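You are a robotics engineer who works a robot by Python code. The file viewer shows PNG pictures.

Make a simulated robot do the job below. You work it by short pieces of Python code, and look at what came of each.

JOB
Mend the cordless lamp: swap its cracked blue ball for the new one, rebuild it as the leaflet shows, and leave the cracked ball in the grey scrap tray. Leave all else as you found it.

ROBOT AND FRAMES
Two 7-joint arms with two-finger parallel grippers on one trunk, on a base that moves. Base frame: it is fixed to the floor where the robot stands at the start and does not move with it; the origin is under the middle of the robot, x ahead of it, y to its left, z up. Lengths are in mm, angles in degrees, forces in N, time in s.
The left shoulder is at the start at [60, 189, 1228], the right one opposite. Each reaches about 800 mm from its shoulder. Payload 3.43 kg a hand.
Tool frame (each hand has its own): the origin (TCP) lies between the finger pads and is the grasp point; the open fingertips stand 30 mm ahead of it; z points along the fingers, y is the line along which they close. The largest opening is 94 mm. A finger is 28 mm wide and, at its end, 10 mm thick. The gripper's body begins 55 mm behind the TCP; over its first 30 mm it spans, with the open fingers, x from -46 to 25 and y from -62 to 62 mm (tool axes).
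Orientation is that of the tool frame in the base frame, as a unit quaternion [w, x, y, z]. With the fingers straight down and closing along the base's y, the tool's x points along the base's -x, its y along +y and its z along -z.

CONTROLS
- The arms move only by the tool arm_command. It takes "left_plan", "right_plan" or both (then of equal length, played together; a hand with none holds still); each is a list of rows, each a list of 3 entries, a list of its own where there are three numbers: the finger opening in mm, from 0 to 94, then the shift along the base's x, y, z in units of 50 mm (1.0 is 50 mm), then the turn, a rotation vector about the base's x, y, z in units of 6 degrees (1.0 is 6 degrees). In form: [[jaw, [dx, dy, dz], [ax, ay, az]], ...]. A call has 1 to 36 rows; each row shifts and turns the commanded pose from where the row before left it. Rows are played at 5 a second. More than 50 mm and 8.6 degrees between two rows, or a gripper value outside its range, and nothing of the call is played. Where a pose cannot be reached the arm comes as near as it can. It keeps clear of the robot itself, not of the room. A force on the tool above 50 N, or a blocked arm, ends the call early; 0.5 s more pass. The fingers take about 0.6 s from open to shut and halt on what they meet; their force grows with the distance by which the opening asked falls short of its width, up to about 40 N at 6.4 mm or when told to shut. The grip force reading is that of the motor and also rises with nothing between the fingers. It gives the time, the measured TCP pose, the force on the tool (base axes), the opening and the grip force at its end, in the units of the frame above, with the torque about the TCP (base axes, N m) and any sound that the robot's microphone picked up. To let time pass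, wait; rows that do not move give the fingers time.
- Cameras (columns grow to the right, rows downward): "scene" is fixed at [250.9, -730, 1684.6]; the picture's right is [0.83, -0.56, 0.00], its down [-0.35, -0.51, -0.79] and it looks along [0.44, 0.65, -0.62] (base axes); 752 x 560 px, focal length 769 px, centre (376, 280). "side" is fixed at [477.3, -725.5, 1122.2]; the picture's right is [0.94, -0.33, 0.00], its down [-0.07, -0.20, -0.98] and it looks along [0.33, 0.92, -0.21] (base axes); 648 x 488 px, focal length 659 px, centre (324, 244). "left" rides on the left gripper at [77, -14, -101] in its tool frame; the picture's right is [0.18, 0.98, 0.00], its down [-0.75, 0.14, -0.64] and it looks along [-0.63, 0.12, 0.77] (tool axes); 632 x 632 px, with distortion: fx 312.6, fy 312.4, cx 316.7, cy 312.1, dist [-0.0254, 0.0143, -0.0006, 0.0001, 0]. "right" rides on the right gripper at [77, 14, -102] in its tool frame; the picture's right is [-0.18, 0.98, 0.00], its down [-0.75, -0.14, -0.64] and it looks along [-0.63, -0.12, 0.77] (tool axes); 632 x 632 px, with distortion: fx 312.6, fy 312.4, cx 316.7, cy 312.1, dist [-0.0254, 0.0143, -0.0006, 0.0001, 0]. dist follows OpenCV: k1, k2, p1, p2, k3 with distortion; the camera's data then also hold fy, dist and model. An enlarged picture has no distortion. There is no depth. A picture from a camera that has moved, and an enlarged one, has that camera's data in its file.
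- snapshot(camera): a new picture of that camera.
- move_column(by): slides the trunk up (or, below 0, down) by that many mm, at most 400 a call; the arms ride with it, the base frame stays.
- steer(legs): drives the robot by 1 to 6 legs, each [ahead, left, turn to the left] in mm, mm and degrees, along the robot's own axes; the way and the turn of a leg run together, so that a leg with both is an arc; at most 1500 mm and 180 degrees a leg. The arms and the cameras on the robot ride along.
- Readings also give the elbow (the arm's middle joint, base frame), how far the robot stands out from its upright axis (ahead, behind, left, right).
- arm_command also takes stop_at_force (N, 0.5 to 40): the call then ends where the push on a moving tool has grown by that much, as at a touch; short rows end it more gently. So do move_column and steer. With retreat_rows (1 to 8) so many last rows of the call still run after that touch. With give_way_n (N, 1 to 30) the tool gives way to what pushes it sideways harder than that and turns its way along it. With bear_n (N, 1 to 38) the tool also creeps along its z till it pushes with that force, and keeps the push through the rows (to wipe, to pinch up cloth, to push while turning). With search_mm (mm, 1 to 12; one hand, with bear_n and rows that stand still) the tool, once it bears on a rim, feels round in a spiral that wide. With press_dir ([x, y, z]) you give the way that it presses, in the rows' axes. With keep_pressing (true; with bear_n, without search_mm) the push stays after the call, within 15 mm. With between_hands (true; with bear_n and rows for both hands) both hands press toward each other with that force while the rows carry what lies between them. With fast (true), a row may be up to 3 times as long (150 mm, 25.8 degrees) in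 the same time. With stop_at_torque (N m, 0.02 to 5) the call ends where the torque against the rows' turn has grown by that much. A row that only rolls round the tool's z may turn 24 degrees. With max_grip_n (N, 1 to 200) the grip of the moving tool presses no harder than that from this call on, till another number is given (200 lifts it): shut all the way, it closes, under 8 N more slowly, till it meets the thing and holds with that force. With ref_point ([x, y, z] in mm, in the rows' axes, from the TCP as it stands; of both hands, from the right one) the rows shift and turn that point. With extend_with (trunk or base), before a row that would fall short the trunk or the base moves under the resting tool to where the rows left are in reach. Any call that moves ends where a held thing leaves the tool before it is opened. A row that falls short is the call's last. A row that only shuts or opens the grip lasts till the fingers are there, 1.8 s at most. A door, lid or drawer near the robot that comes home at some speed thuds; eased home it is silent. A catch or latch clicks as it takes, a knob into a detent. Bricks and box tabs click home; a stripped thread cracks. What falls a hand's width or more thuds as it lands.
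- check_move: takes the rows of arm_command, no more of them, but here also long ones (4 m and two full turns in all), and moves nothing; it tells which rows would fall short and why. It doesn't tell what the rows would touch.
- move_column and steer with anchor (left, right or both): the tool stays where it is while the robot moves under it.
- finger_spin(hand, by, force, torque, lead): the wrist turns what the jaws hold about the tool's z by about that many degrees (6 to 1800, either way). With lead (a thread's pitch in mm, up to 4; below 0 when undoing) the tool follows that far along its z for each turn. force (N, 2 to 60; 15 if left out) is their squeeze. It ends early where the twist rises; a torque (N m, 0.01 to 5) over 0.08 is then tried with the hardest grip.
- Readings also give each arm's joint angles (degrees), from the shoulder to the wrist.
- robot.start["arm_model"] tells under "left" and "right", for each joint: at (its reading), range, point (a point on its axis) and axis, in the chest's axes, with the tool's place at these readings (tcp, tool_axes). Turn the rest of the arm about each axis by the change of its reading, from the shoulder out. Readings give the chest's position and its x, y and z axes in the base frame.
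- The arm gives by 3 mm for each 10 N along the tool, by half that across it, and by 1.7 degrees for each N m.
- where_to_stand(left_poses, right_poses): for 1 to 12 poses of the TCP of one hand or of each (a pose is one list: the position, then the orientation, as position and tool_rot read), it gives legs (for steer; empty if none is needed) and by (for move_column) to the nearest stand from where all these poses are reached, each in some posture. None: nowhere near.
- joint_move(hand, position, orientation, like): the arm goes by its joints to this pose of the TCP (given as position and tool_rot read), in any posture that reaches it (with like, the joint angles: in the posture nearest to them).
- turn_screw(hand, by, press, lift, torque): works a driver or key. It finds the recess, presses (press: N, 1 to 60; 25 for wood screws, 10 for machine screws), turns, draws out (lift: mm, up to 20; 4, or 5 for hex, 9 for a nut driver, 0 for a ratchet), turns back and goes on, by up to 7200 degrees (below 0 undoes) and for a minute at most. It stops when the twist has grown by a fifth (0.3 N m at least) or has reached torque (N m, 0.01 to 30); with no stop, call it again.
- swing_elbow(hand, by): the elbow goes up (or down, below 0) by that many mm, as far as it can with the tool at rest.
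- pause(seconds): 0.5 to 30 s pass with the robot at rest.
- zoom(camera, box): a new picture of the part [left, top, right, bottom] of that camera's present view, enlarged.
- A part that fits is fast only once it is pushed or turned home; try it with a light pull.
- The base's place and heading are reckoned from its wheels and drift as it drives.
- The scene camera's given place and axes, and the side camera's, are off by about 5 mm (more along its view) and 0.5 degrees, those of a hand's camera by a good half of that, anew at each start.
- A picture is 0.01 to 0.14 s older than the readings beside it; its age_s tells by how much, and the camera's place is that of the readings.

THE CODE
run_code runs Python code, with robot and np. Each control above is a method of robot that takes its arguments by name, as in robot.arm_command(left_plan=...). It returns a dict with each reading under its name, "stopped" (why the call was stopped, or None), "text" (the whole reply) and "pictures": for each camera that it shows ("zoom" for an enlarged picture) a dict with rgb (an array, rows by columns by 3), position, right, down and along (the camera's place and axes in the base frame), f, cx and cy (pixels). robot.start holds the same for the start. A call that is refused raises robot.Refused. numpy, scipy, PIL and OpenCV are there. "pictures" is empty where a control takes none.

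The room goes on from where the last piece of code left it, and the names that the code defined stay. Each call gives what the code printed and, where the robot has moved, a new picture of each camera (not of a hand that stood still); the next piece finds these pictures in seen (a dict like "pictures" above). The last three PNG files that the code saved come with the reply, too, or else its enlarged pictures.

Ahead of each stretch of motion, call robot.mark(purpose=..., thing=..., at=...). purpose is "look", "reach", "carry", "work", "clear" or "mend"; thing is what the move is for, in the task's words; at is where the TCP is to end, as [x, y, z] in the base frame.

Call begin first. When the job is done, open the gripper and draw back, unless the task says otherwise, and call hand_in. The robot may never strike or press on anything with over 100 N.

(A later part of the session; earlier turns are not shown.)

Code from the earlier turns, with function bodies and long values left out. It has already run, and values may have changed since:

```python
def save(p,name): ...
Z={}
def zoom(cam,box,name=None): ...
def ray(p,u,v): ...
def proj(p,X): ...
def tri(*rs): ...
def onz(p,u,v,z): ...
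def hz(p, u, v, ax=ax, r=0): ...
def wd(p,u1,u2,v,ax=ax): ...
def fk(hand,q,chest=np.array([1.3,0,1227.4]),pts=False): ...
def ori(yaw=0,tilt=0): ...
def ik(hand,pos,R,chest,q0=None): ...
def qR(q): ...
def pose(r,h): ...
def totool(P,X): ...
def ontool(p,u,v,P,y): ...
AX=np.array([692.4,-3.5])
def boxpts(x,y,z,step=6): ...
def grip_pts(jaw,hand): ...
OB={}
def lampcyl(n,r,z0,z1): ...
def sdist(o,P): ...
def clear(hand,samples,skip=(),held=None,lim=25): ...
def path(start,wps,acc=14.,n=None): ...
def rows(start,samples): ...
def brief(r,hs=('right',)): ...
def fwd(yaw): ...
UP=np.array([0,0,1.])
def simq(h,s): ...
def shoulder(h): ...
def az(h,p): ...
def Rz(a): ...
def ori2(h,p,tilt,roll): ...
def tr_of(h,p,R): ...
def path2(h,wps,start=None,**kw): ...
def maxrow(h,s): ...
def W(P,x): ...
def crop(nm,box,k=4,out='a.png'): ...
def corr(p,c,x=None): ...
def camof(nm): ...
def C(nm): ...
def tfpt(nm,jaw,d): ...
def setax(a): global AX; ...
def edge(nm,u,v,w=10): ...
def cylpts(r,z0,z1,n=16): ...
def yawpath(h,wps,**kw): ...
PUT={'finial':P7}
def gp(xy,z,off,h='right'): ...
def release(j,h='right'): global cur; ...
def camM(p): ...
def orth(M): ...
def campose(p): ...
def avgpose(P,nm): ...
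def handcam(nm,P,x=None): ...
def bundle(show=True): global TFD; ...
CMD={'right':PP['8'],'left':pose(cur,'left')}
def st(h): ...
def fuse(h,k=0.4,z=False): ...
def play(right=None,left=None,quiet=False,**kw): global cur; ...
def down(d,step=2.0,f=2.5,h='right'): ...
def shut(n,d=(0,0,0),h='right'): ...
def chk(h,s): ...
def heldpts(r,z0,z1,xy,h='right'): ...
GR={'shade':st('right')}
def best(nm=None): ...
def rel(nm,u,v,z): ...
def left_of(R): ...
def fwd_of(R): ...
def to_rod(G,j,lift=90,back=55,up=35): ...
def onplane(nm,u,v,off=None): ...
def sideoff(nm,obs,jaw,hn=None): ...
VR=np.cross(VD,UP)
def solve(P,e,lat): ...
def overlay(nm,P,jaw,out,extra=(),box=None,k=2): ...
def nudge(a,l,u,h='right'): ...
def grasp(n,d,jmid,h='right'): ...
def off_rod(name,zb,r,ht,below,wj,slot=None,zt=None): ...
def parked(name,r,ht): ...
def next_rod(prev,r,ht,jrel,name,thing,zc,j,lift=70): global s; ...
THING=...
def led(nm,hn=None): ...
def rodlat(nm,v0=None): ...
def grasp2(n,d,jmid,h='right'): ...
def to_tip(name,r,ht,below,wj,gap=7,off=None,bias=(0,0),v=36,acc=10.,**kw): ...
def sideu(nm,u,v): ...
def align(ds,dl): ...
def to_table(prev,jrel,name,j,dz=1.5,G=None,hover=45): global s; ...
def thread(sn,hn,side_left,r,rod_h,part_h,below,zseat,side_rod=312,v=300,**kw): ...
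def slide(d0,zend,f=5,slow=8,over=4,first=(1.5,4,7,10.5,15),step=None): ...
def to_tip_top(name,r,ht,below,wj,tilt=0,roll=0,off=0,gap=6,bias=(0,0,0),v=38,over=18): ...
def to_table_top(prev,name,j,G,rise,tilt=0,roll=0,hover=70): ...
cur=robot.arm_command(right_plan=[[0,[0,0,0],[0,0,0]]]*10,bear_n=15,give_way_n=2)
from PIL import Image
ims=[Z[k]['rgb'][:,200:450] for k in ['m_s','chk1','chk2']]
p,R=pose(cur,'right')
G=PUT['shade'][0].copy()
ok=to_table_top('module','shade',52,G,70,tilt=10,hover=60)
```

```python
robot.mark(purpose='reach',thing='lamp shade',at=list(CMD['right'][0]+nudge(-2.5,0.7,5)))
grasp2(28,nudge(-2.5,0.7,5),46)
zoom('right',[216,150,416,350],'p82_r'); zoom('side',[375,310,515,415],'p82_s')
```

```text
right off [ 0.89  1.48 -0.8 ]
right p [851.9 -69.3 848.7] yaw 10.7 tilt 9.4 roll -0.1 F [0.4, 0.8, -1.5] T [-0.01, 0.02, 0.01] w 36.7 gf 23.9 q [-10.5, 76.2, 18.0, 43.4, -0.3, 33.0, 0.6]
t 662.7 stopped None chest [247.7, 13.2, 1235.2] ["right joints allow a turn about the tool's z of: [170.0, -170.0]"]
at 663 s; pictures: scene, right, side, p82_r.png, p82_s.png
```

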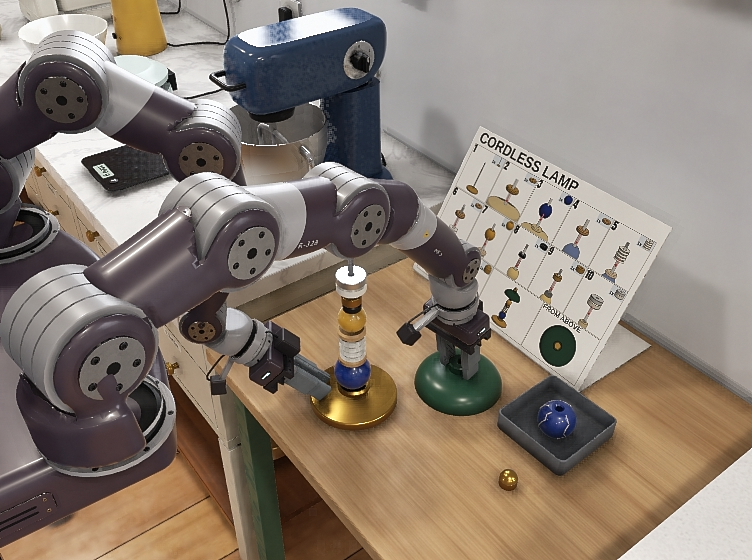

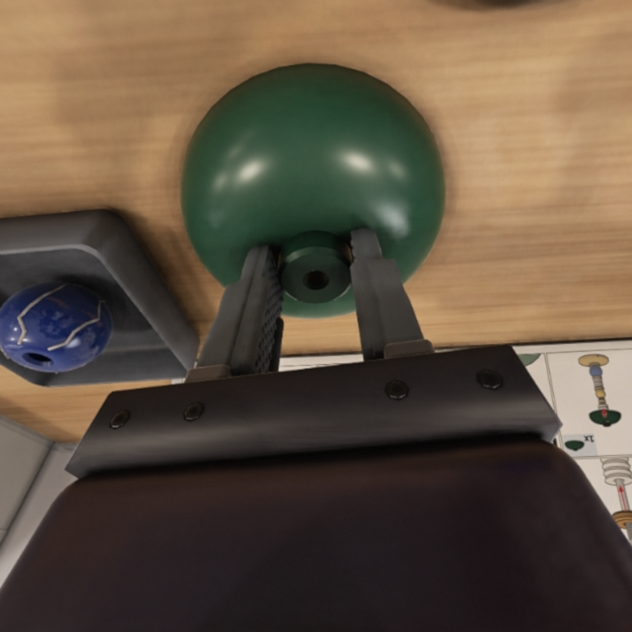

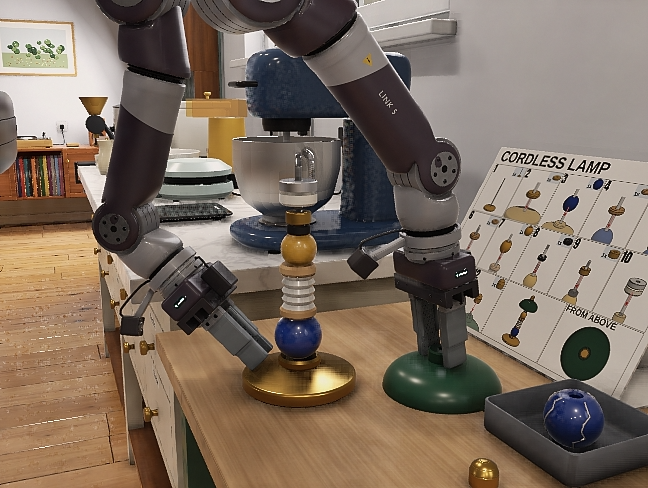

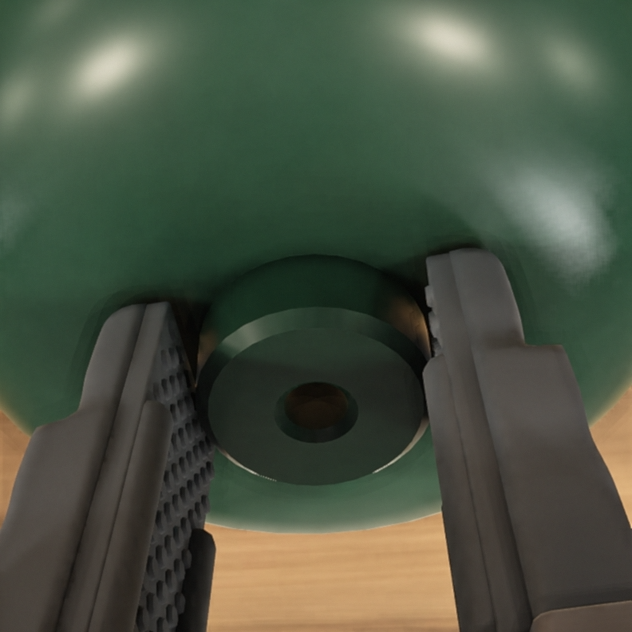

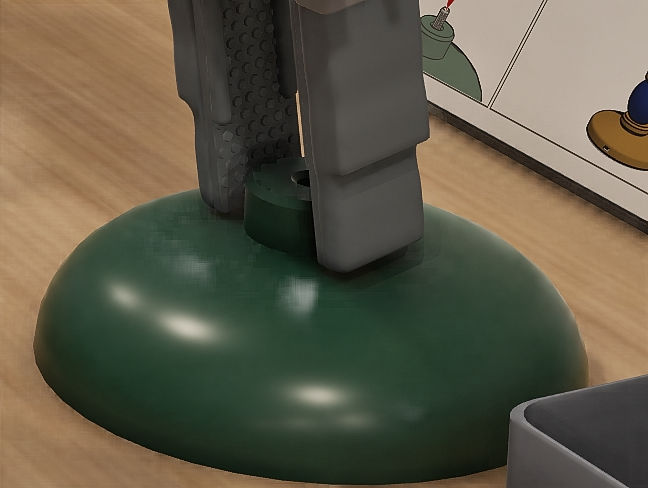

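```python
X,d=rel('p82_r',316,409,831)
R=st('right')[1]; offS=float(d@fwd_of(R)); latS=float(d@left_of(R))
tS,oS=tr_of('right',*best('p82_r')); belowS=CMD['right'][0][2]-780.0
print(offS,latS,tS,oS,belowS)
OB.pop('hubP',None)
ok=to_tip_top('shade',71,51,belowS,37,tilt=tS,roll=0,off=offS,gap=9,over=14)
if ok:
    zoom('side',[222,60,372,175],'p83_s'); zoom('right',[216,150,416,350],'p83_r')
```

```text
world [854.45 -68.56 831.  ] ahead 3.30 left 0.39
3.30222374165703 0.38461385845355195 9.536727704236034 0.32498267826608274 69.18000000000006
[ 692.94   -2.01 1139.68] {('table', 'h'): (2.8, 0), ('trayL', 'h'): (19.5, 2), ('trayN', 'h'): (24.5, 2)}
every row is in reach 17 (np.float64(36.5), np.float64(2.4))
right off [ 0.66 -0.49 -1.68]
right p [ 693.6   -2.5 1138. ] yaw 24.1 tilt 9.4 roll 0.5 F [0.1, 1.0, -0.9] T [0.0, 0.04, -0.02] w 36.7 gf 23.5 q [-23.3, 12.1, 27.0, 91.8, 0.7, 39.9, -0.8]
t 666.5 stopped None chest [246.0, 12.8, 1235.6] ["right joints allow a turn about the tool's z of: [170.0, -170.0]"]
at 667 s; pictures: scene, right, side, p83_s.png, p83_r.png
```

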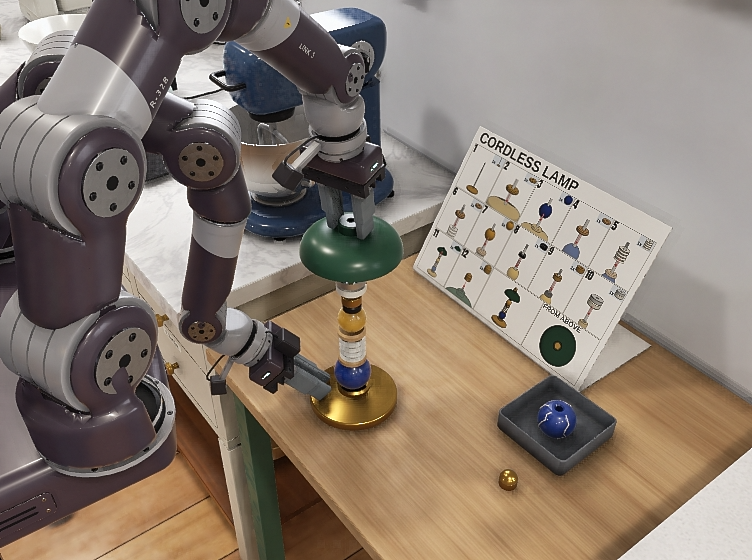

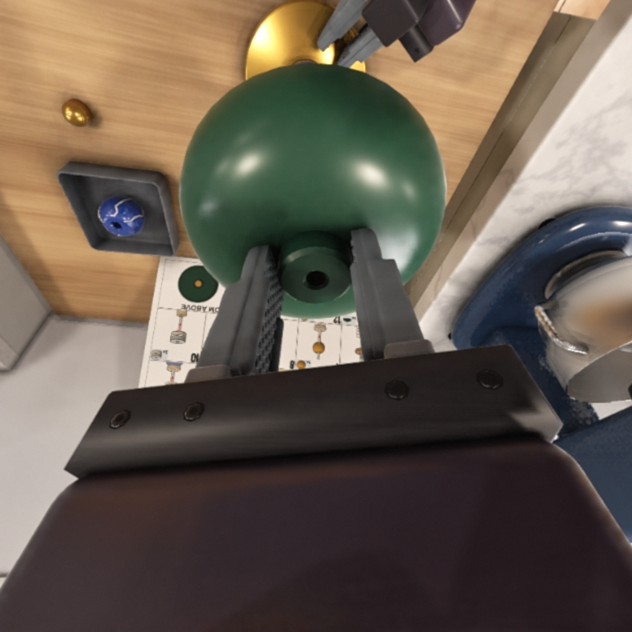

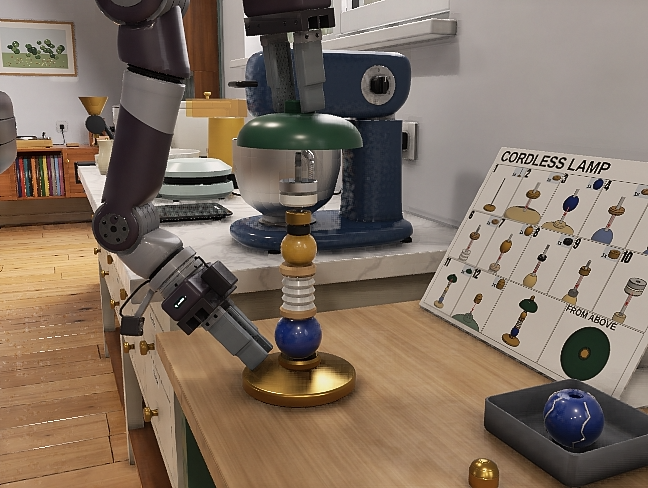

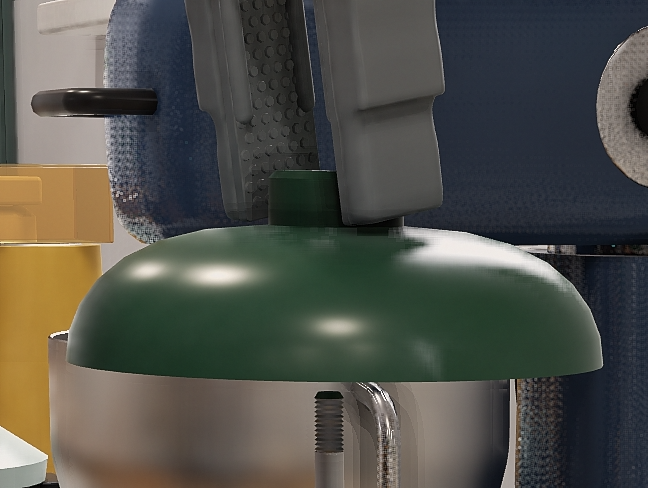

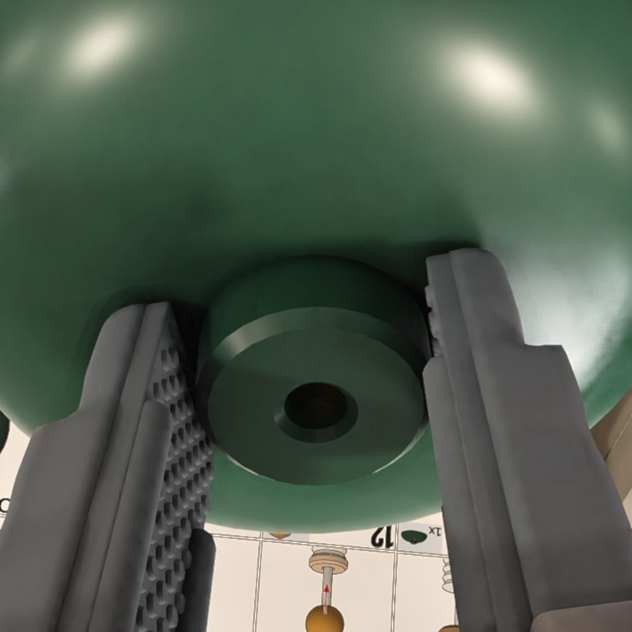

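```python
print('rod',sideu('p83_s',329,392),'rim',sideu('p83_s',335,365),'hub',sideu('p83_s',337,172))
zoom('scene',[290,185,415,290],'p83_c')
save(Z['p78_c'],'a.png')
print(proj(C('p83_c'),np.r_[AX,1120.0]))
```

```text
rod (np.float64(0.09661620818351951), np.float64(1061.6955323008085)) rim (np.float64(1.7682293096361268), np.float64(1068.9206251938162)) hub (np.float64(2.6692546962711), np.float64(1119.7410635024828))
[360.   189.36]
at 667 s; pictures: p83_c.png, a.png
```

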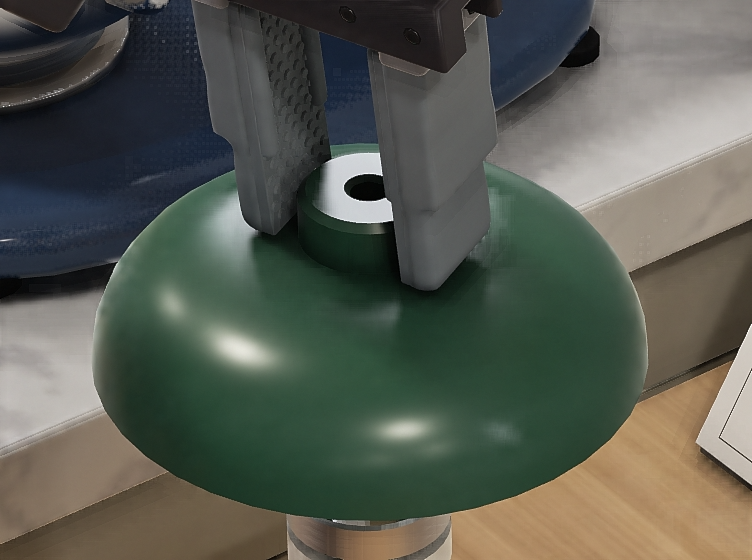

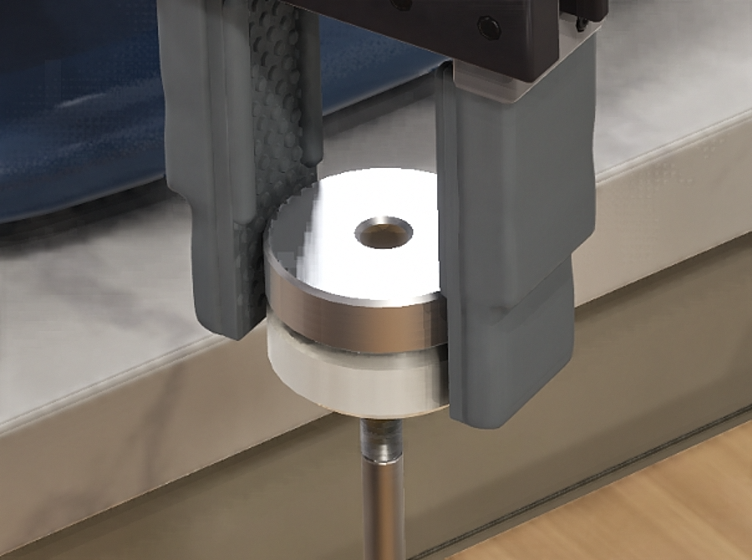

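```python
H=onz(C('p83_c'),368.3,187.3,1119.9); print(H,H[:2]-AX,(H-np.r_[AX,0])@VR)
X,d=rel('p83_r',316,409,1119.9); print(X[:2]-AX)
print(CMD['right'][0],pose(cur,'right')[0],campose(Z['p83_r'])[0],tr_of('right',*best('p83_r')))
# check on the scene camera: shade on the table and the module on the rod
print(onz(C('p78_c'),384,233,1087)[:2]-AX)
zoom('scene',[300,245,400,320],'p83_c2'); print(proj(C('p83_c2'),np.r_[AX,1002.0]))
```

```text
[ 698.24   -0.92 1119.9 ] [ 2.29 -0.26] 2.2644258621916036
world [ 697.2   -0.5 1119.9] ahead 4.53 left 0.33
[1.24 0.15]
[ 693.2    -2.21 1139.01] [ 693.6   -2.5 1138. ] [ 692.79   -3.27 1138.6 ] (np.float64(9.37858985124534), np.float64(-0.004404807266000732))
[7.01 8.39]
[386.03 331.67]
at 667 s; pictures: p83_c2.png
```

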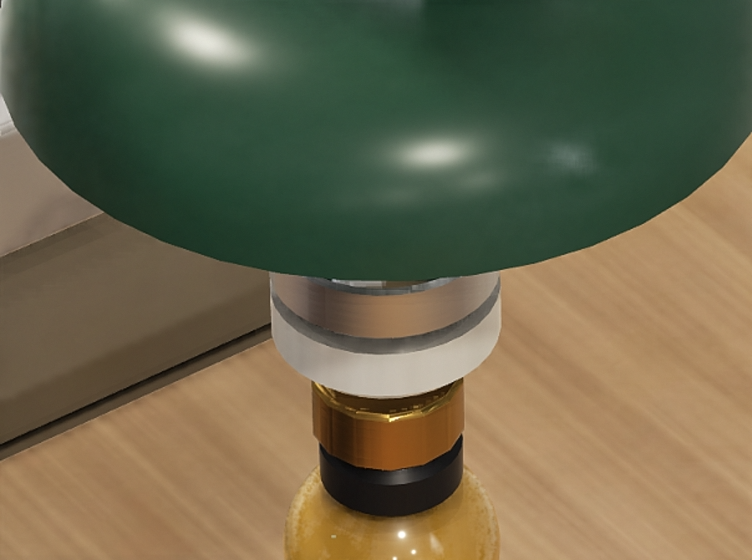

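```python
robot.mark(purpose='carry',thing='lamp shade',at=[691.5,-1.9,1070.0])
slide((-1.7,0.3,0),1070.0,f=4,slow=6,over=3,first=(3,9,18),step=1102)
zoom('side',[232,135,364,234],'p84_s'); zoom('right',[216,150,416,350],'p84_r')
```

```text
right off [-0.   -0.09 31.7 ]
right p [ 691.5   -2.  1098.8] yaw 24.1 tilt 9.5 roll 0.4 F [0.5, -0.1, -1.2] T [-0.03, 0.02, -0.01] w 36.7 gf 23.2 q [-23.5, 14.8, 30.1, 92.4, 0.8, 33.4, -0.6]
t 669.4 stopped stopped in row 9 (right hand): the force on the tool changed by as much as was asked; the commanded pose now lies on the row's line, as far along as the tool got chest [245.5, 12.9, 1235.6] ["right joints allow a turn about the tool's z of: [170.0, -170.0]", "stopped in row 9 (right hand): the force on the tool changed by as much as was asked; the commanded pose now lies on the row's line, as far along as the tool got"]
at 669 s; pictures: scene, right, side, p84_s.png, p84_r.png
```

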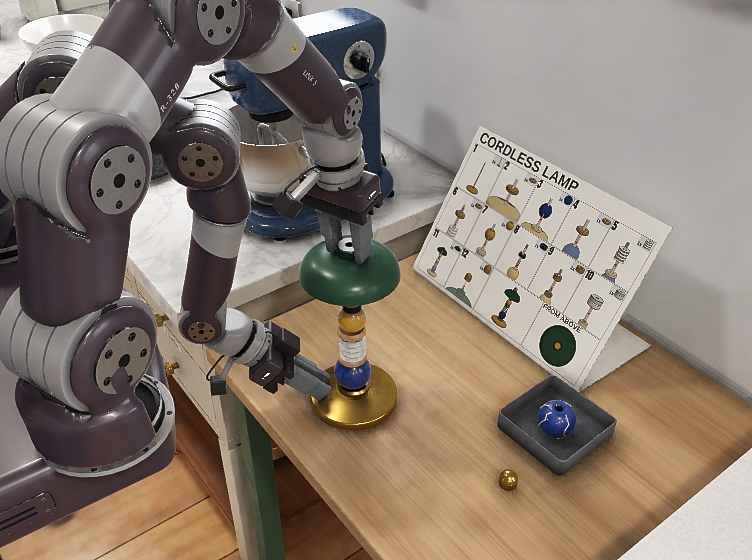

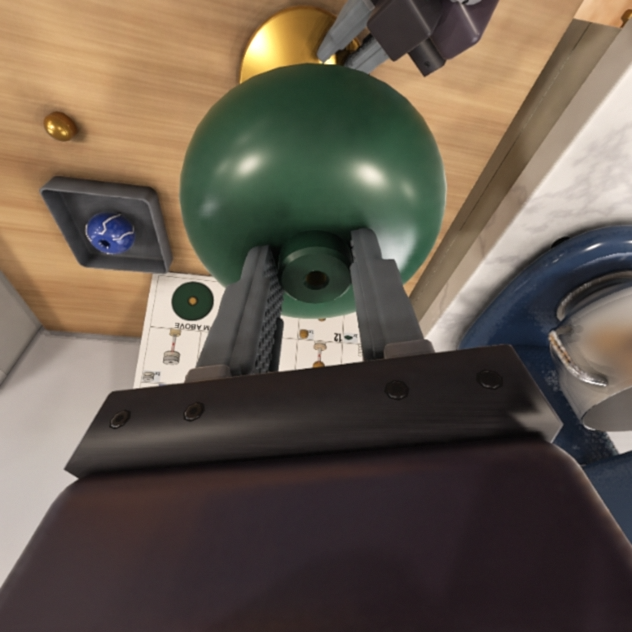

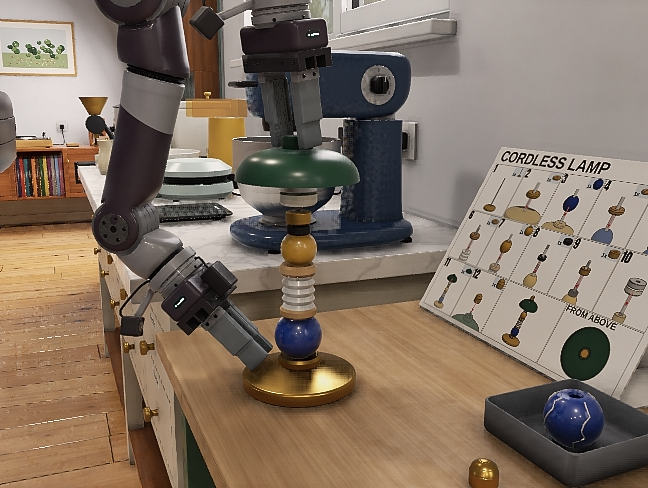

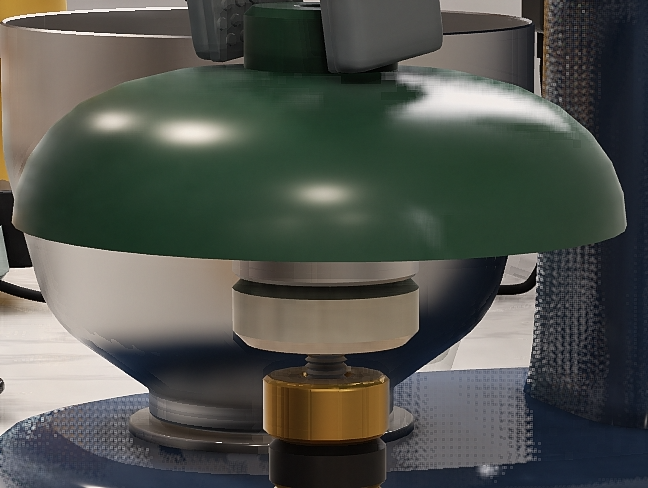

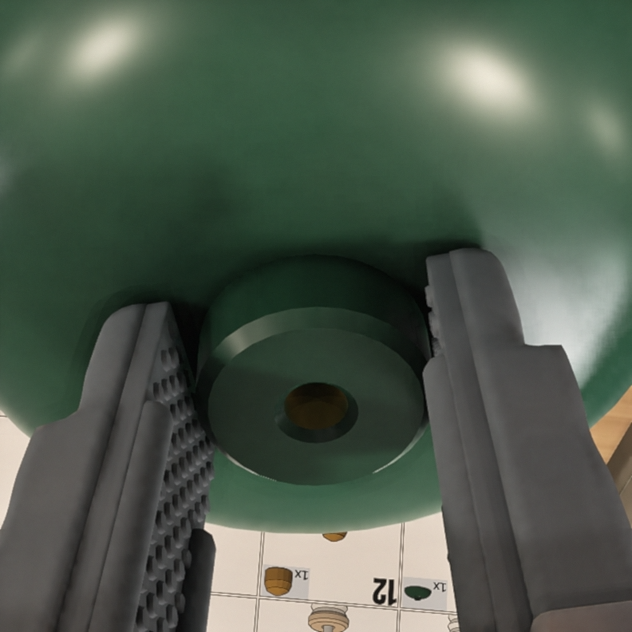

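```python
print('rod',sideu('chk2',324.5,87),'rim',sideu('p84_s',319.5,226),'hub',sideu('p84_s',322.5,7))
zoom('scene',[290,210,415,315],'p84_c')
zoom('side',[232,110,364,209],'p84_s2')
print(proj(C('p84_c'),np.r_[AX,1080.5]))
```

```text
rod (np.float64(0.023073545995633618), np.float64(1061.5379385296949)) rim (np.float64(-1.406441732111591), np.float64(1029.0103693110093)) hub (np.float64(-0.29763875458993005), np.float64(1079.9939988317178))
[363.44 184.62]
at 669 s; pictures: p84_c.png, p84_s2.png
```

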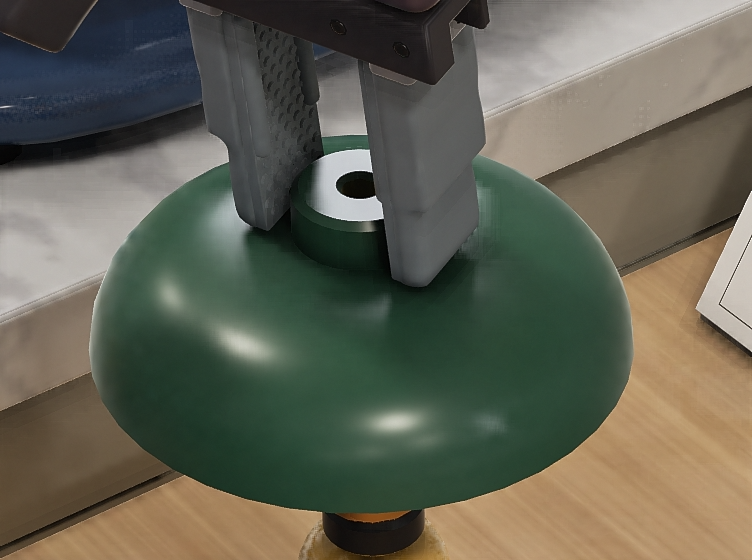

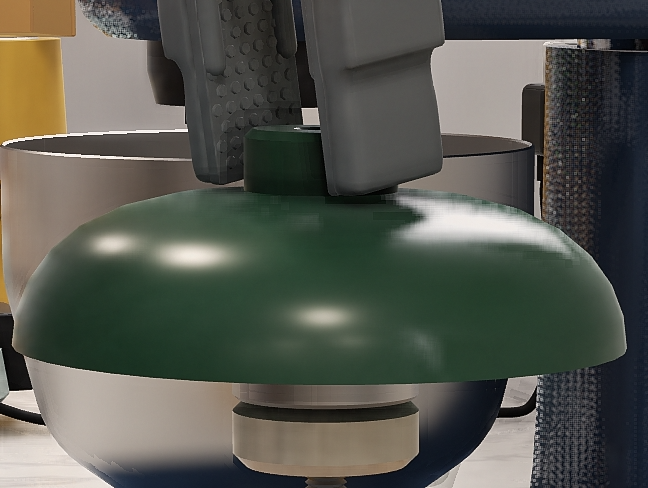

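```python
robot.mark(purpose='carry',thing='lamp shade',at=[692.3,-2.2,1070.0])
slide((0.8,-0.2,0),1070.0,f=5,slow=6,over=3.5,first=(0.5,2,4,7,10.5,15))
zoom('side',[232,135,364,234],'p85_s'); zoom('right',[216,150,416,350],'p85_r')
```

```text
right off [-0.3   0.24 22.9 ]
right p [ 692.    -1.9 1090. ] yaw 24.1 tilt 9.3 roll 0.2 F [-0.1, -1.4, -2.1] T [-0.06, 0.02, -0.02] w 36.7 gf 23.5 q [-23.5, 15.6, 30.8, 92.3, 0.6, 32.0, -0.5]
t 671.2 stopped stopped in row 7 (right hand): the force on the tool changed by as much as was asked; the commanded pose now lies on the row's line, as far along as the tool got chest [245.9, 12.5, 1235.6] ["right joints allow a turn about the tool's z of: [170.0, -170.0]", "stopped in row 7 (right hand): the force on the tool changed by as much as was asked; the commanded pose now lies on the row's line, as far along as the tool got"]
at 671 s; pictures: scene, right, side, p85_s.png, p85_r.png
```

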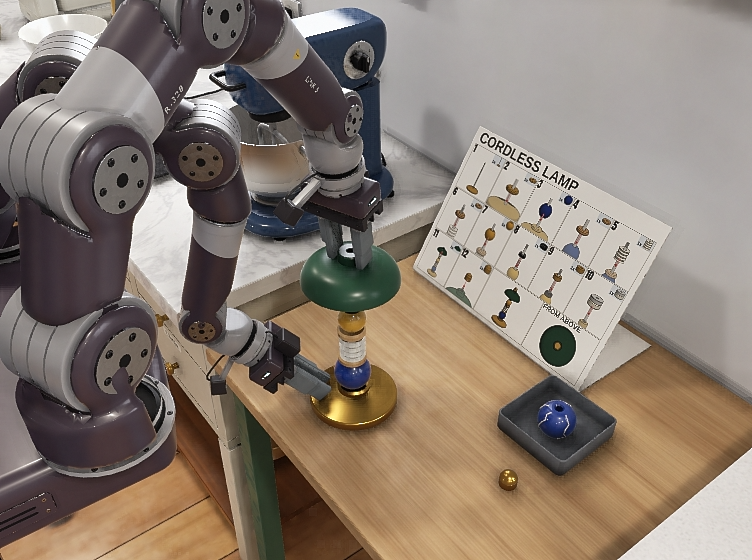

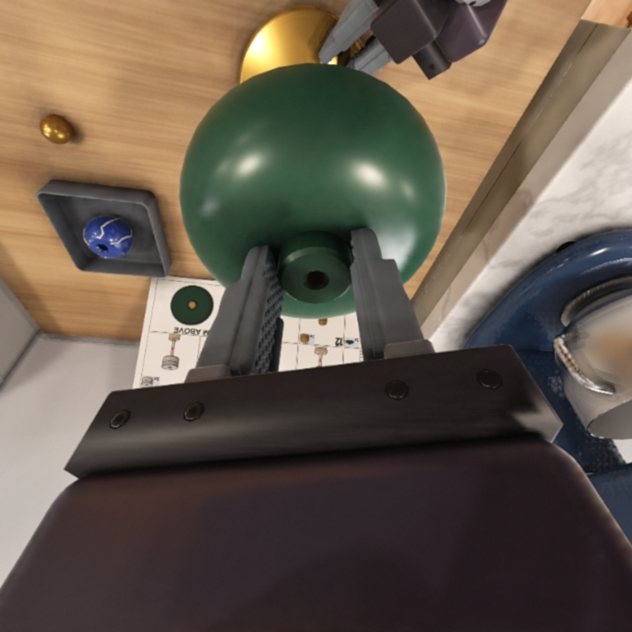

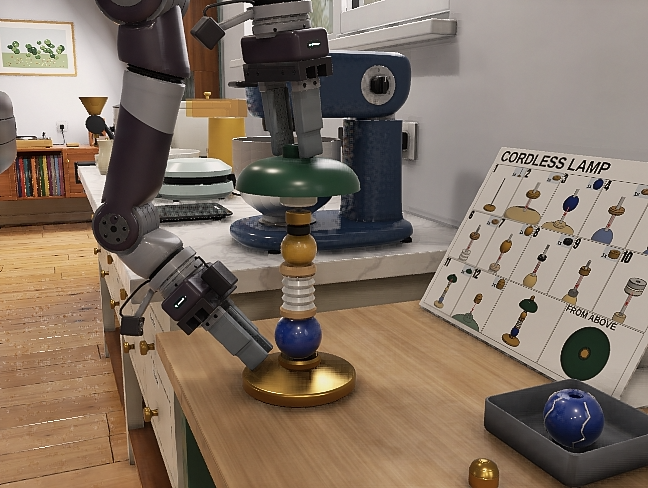

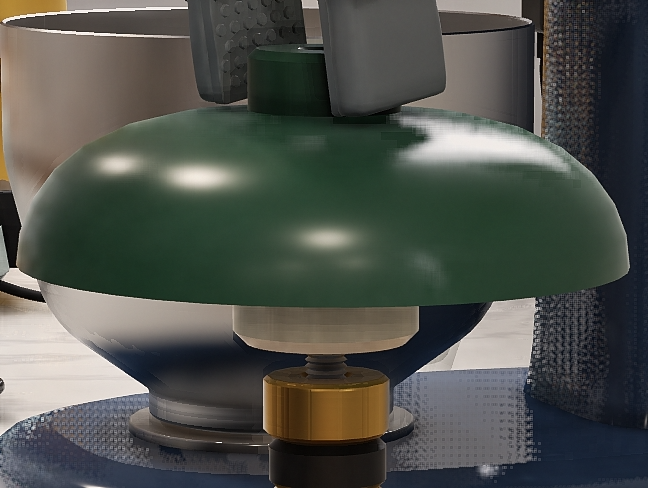

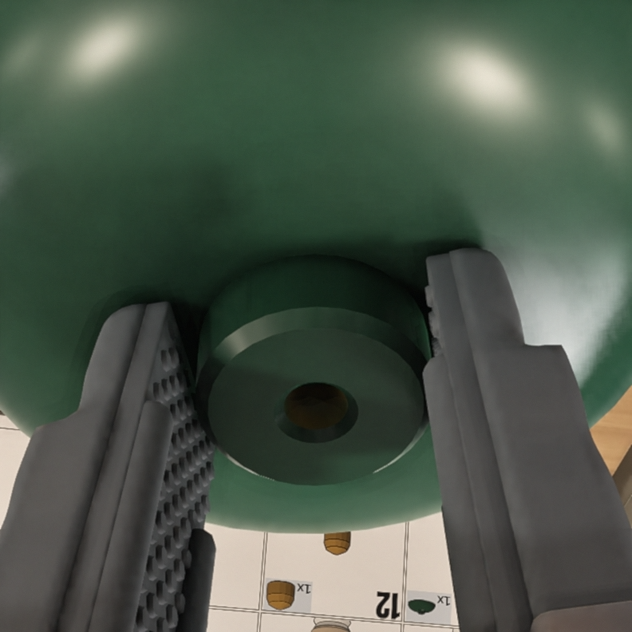

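```python
robot.mark(purpose='carry',thing='lamp shade',at=[692.0,-1.9,1070.0])
cur=robot.arm_command(right_plan=[[0,[0,0,0],[0,0,0]]]*12,bear_n=6,give_way_n=2,press_dir=[0,0,-1])
brief(cur,('right','left')); print(cur.get('right_mean force'))
zoom('side',[232,135,364,234],'p86_s'); zoom('right',[216,150,416,350],'p86_r')
ims=[Z[k]['rgb'] for k in ['p9_s','p86_s']]
Image.fromarray(np.hstack(ims).astype(np.uint8)).save('cmp.png')
```

```text
right p [ 690.6   -3.  1068.6] yaw 24.2 tilt 9.6 roll 0.0 F [0.1, -2.1, 6.2] T [-0.11, -0.04, 0.01] w 36.7 gf 23.4 q [-23.6, 17.6, 32.3, 92.0, -0.2, 28.5, 0.2]
left p [637.3  31.7 829.6] yaw -28.1 tilt 45.8 roll 0.2 F [-0.8, 1.5, 16.8] T [-0.14, -0.07, -0.03] w 16.0 gf 0.1 q [-27.7, 53.1, 57.2, 84.5, -0.5, -60.5, -0.4]
t 674.0 stopped None chest [245.1, 13.9, 1235.7] ["right joints allow a turn about the tool's z of: [170.0, -170.0]"]
[-0.02, -1.26, -0.23]
at 674 s; pictures: scene, right, side, p86_s.png, p86_r.png, cmp.png
```

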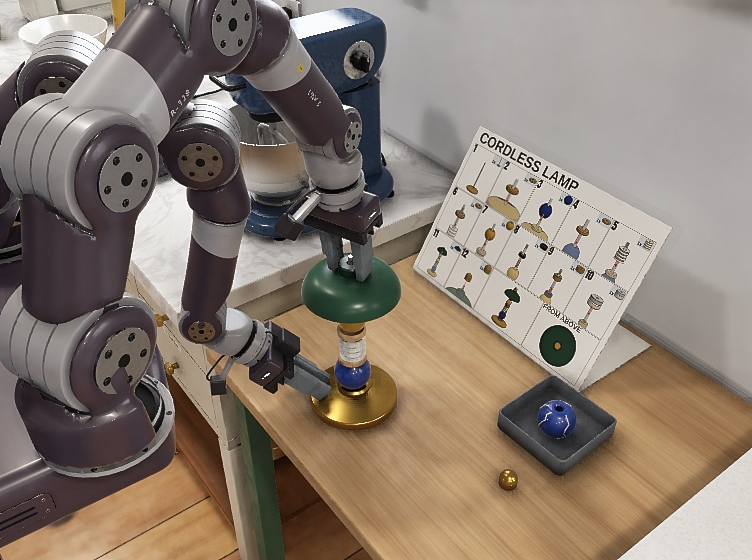

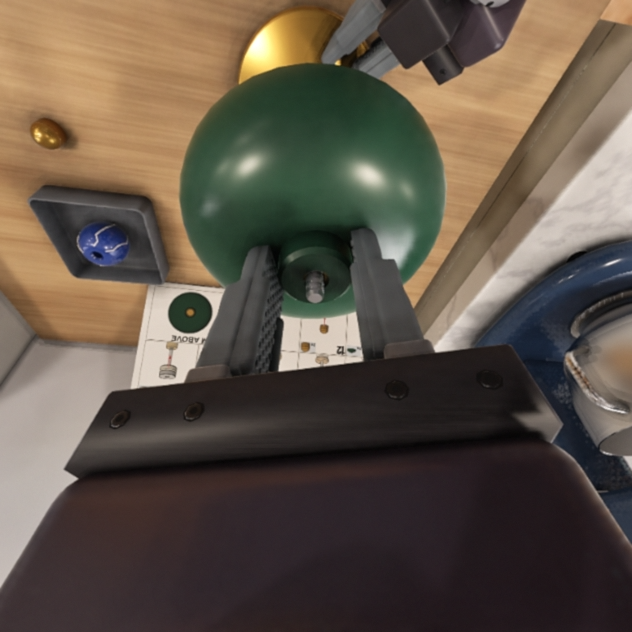

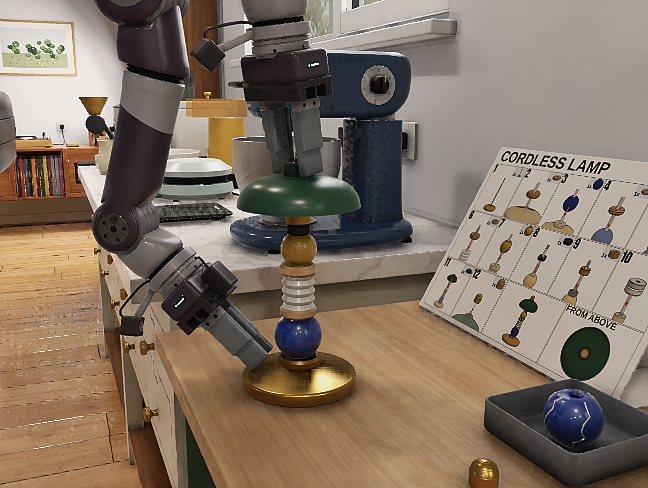

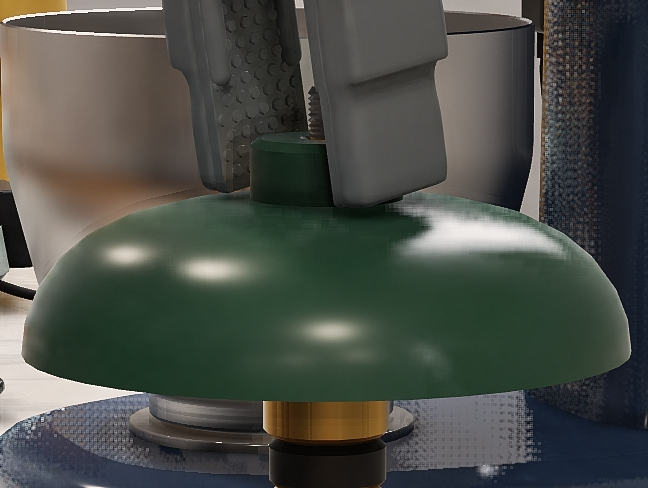

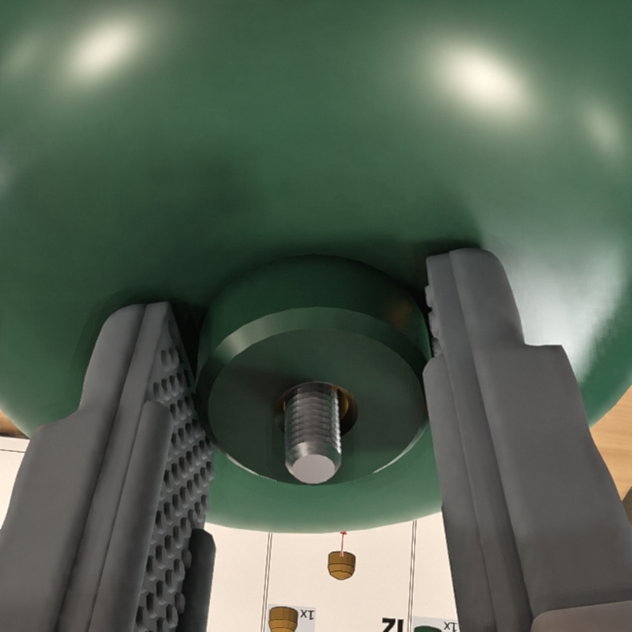

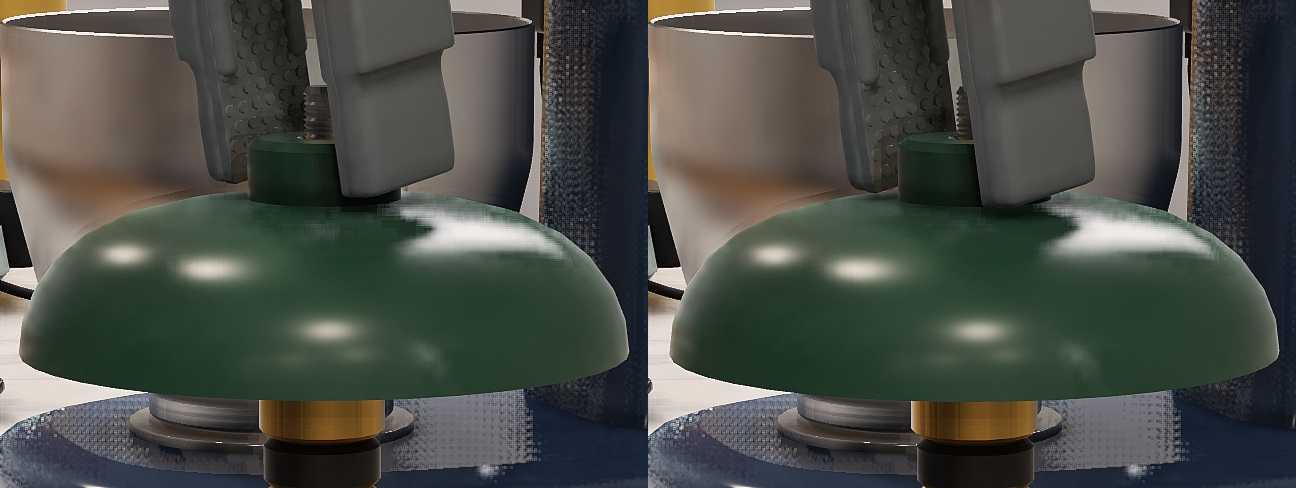

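```python
robot.mark(purpose='clear',thing='lamp shade',at=[690.6,-3,1069])
release(50); brief(cur)
p,R=pose(cur,'right'); CMD['right']=(p,R)
lampcyl('shade',71,999,1032); lampcyl('shade2',40,1032,1038); lampcyl('hub',18.5,1032,1051.5)
G=np.array([790.3,-265.4,818.0])
p0,R0,_=st('right'); d=G-p0; d[2]=0; u=d/np.linalg.norm(d)
s=path2('right',[dict(p=p0+UP*62,r=22,v=30),dict(p=G-u*50+UP*245,t=0,o=0,j=44,r=90),dict(p=G+UP*60,r=35),dict(p=G,v=18)])
c=clear('right',s);print(c)
t=robot.check_move(right_plan=rows(st('right'),s)[:36])['text'];print(t,len(s),maxrow('right',s))
bad=[k for k,v in c.items() if v[0]<3.5 and k[0]!='table' and v[1]>1]
if t.startswith('every row') and not bad:
    robot.mark(purpose='reach',thing='finial',at=list(G)); play(right=s)
    zoom('right',[241,190,391,340],'p87_r'); zoom('side',[433,415,533,488],'p87_s')
```

```text
right p [ 691.3   -4.1 1070.4] yaw 24.2 tilt 9.5 roll -0.0 F [0.1, 0.6, 0.8] T [0.01, -0.02, 0.0] w 49.6 gf 0.1 q [-23.6, 17.6, 32.3, 92.0, -0.1, 28.5, 0.1]
t 675.0 stopped None chest [247.3, 13.9, 1234.7] ["right joints allow a turn about the tool's z of: [170.0, -170.0]"]
{('hub', 'f'): (5.3, 0), ('table', 'f'): (7.5, 17), ('shade2', 'f'): (8.1, 0), ('finial', 'f'): (8.8, 17), ('shade', 'f'): (14.1, 0), ('module', 'f'): (17.4, 0), ('rod', 'f'): (18.8, 0)}
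every row is in reach 18 (np.float64(40.9), np.float64(5.5))
!! far from commanded [ 0.9   0.6  -2.88]
right off [ 1.5  1.  -4.8]
right p [ 791.8 -264.4  813.2] yaw -10.4 tilt 0.6 roll 0.3 F [0.5, 0.1, 0.8] T [0.02, 0.04, 0.0] w 44.3 gf 0.1 q [11.2, 75.6, 21.6, 47.6, 0.4, 35.5, -0.4]
t 679.1 stopped None chest [246.1, 12.2, 1234.8] ["right joints allow a turn about the tool's z of: [170.0, -170.0]"]
at 679 s; pictures: scene, right, side, p87_r.png, p87_s.png
```

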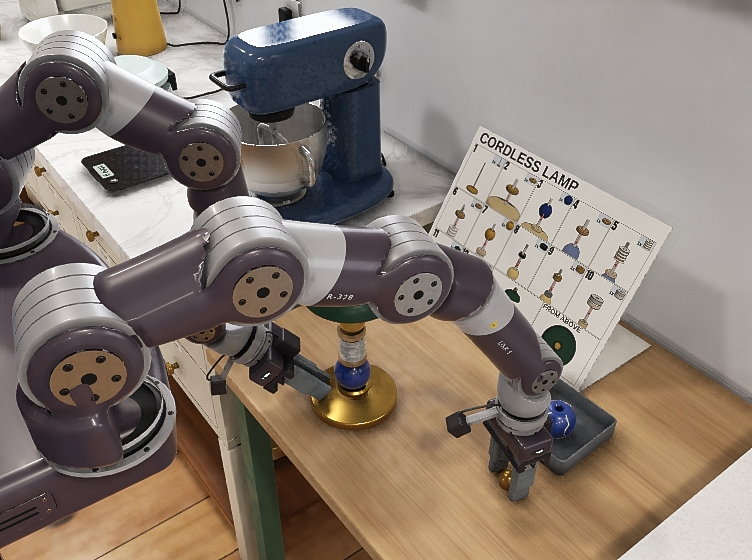

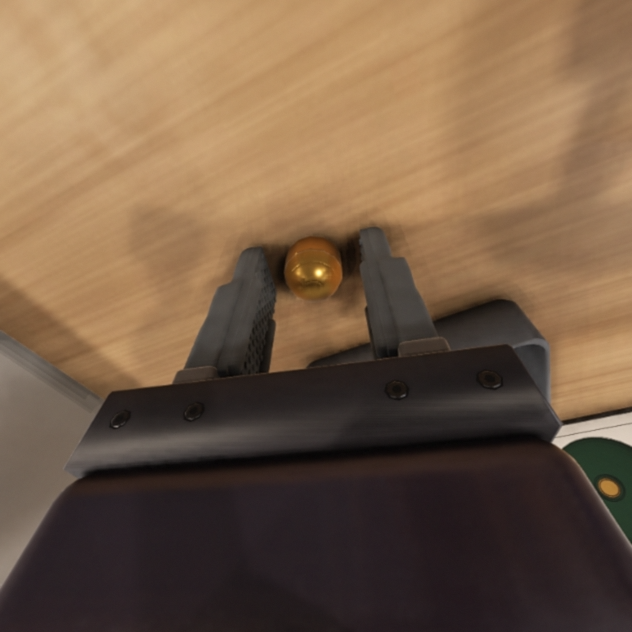

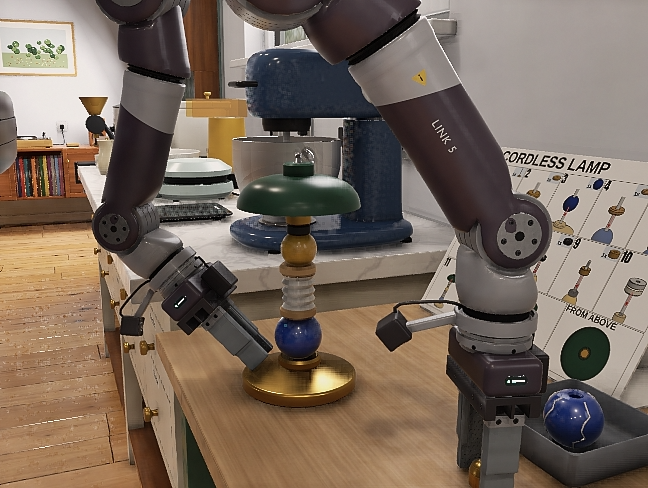

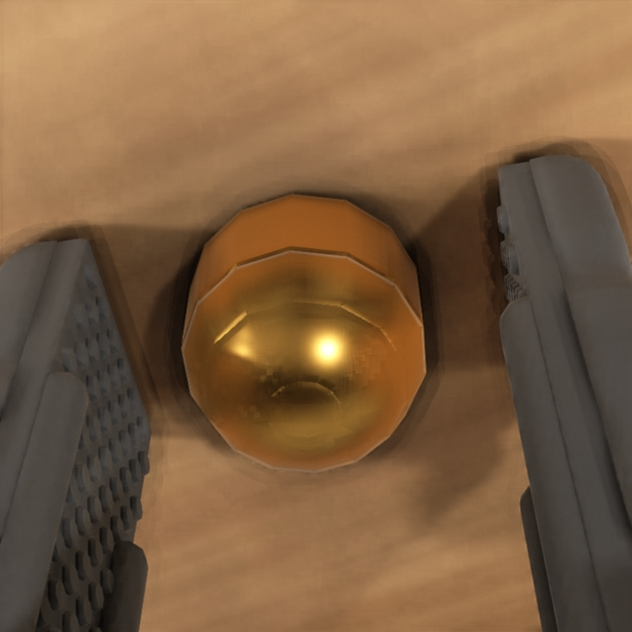

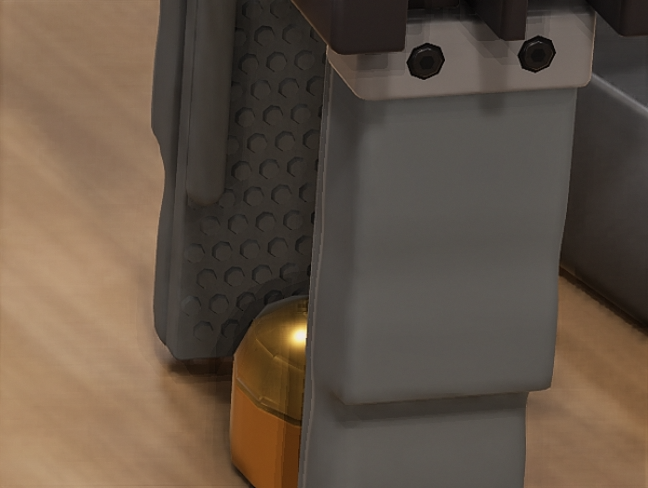

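```python
rel('p87_r',307,408,802.8); 
P=best('p87_r'); cam=handcam('p87_r',P)
# fit the shoulder circle
pts=[(183,347),(197,303),(236,266),(288,251),(343,257),(391,283),(420,323),(426,369),(402,419),(362,457),(311,472),(258,461),(213,425)]
for z in (791.5,793,794.5):
    Q=np.array([onz(cam,u,v,z)[:2] for u,v in pts]); A=np.c_[2*Q,np.ones(len(Q))]; sol=np.linalg.lstsq(A,(Q**2).sum(1),rcond=None)[0]
    r=np.sqrt(sol[2]+sol[0]**2+sol[1]**2); d=np.r_[sol[:2],0]-P[0]; print(z,sol[:2],r,d@fwd_of(P[1]),d@left_of(P[1]),np.std(np.linalg.norm(Q-sol[:2],axis=1)))
print(sideu('s_top',317,33),sideu('s_top',317,81),sideu('s_top',317,138))
print(P[0],tr_of('right',*P))
```

```text
world [ 790.22 -264.67  802.8 ] ahead -0.86 left -0.27
791.5 [ 792.13 -265.84] 14.086638829357534 1.228471714652669 -1.0719898185932002 0.4619017910310794
793 [ 791.22 -265.48] 13.915977039212557 0.27075368268747385 -0.8825817928869991 0.4563057799813799
794.5 [ 790.32 -265.12] 13.7453152490304 -0.6869643492753771 -0.6931737671685647 0.4507097689316193
(np.float64(-1.6229871454920575), np.float64(1074.0198392463942)) (np.float64(-1.7145853896057042), np.float64(1062.933191796768)) (np.float64(-1.8241124612476995), np.float64(1049.6765398091554))
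[ 791.12 -264.56  812.91] (np.float64(-0.36186450064818315), np.float64(0.21243239152528243))
at 679 s; pictures: none, as the robot has not moved
```

```python
robot.mark(purpose='reach',thing='finial',at=list(CMD['right'][0]))
grasp2(22,nudge(-0.3,-0.4,0.3),33)
zoom('right',[241,190,391,340],'p88_r')
```

```text
right off [-0.63 -0.86 -1.3 ]
right p [ 790.8 -265.6  812.2] yaw -10.6 tilt 0.3 roll 0.2 F [0.3, 0.6, 0.4] T [-0.01, 0.0, 0.0] w 27.3 gf 19.2 q [11.2, 75.7, 21.6, 47.5, 0.4, 35.4, -0.4]
t 680.8 stopped None chest [246.1, 12.2, 1234.7] ["right joints allow a turn about the tool's z of: [170.0, -170.0]"]
at 681 s; pictures: scene, right, side, p88_r.png
```

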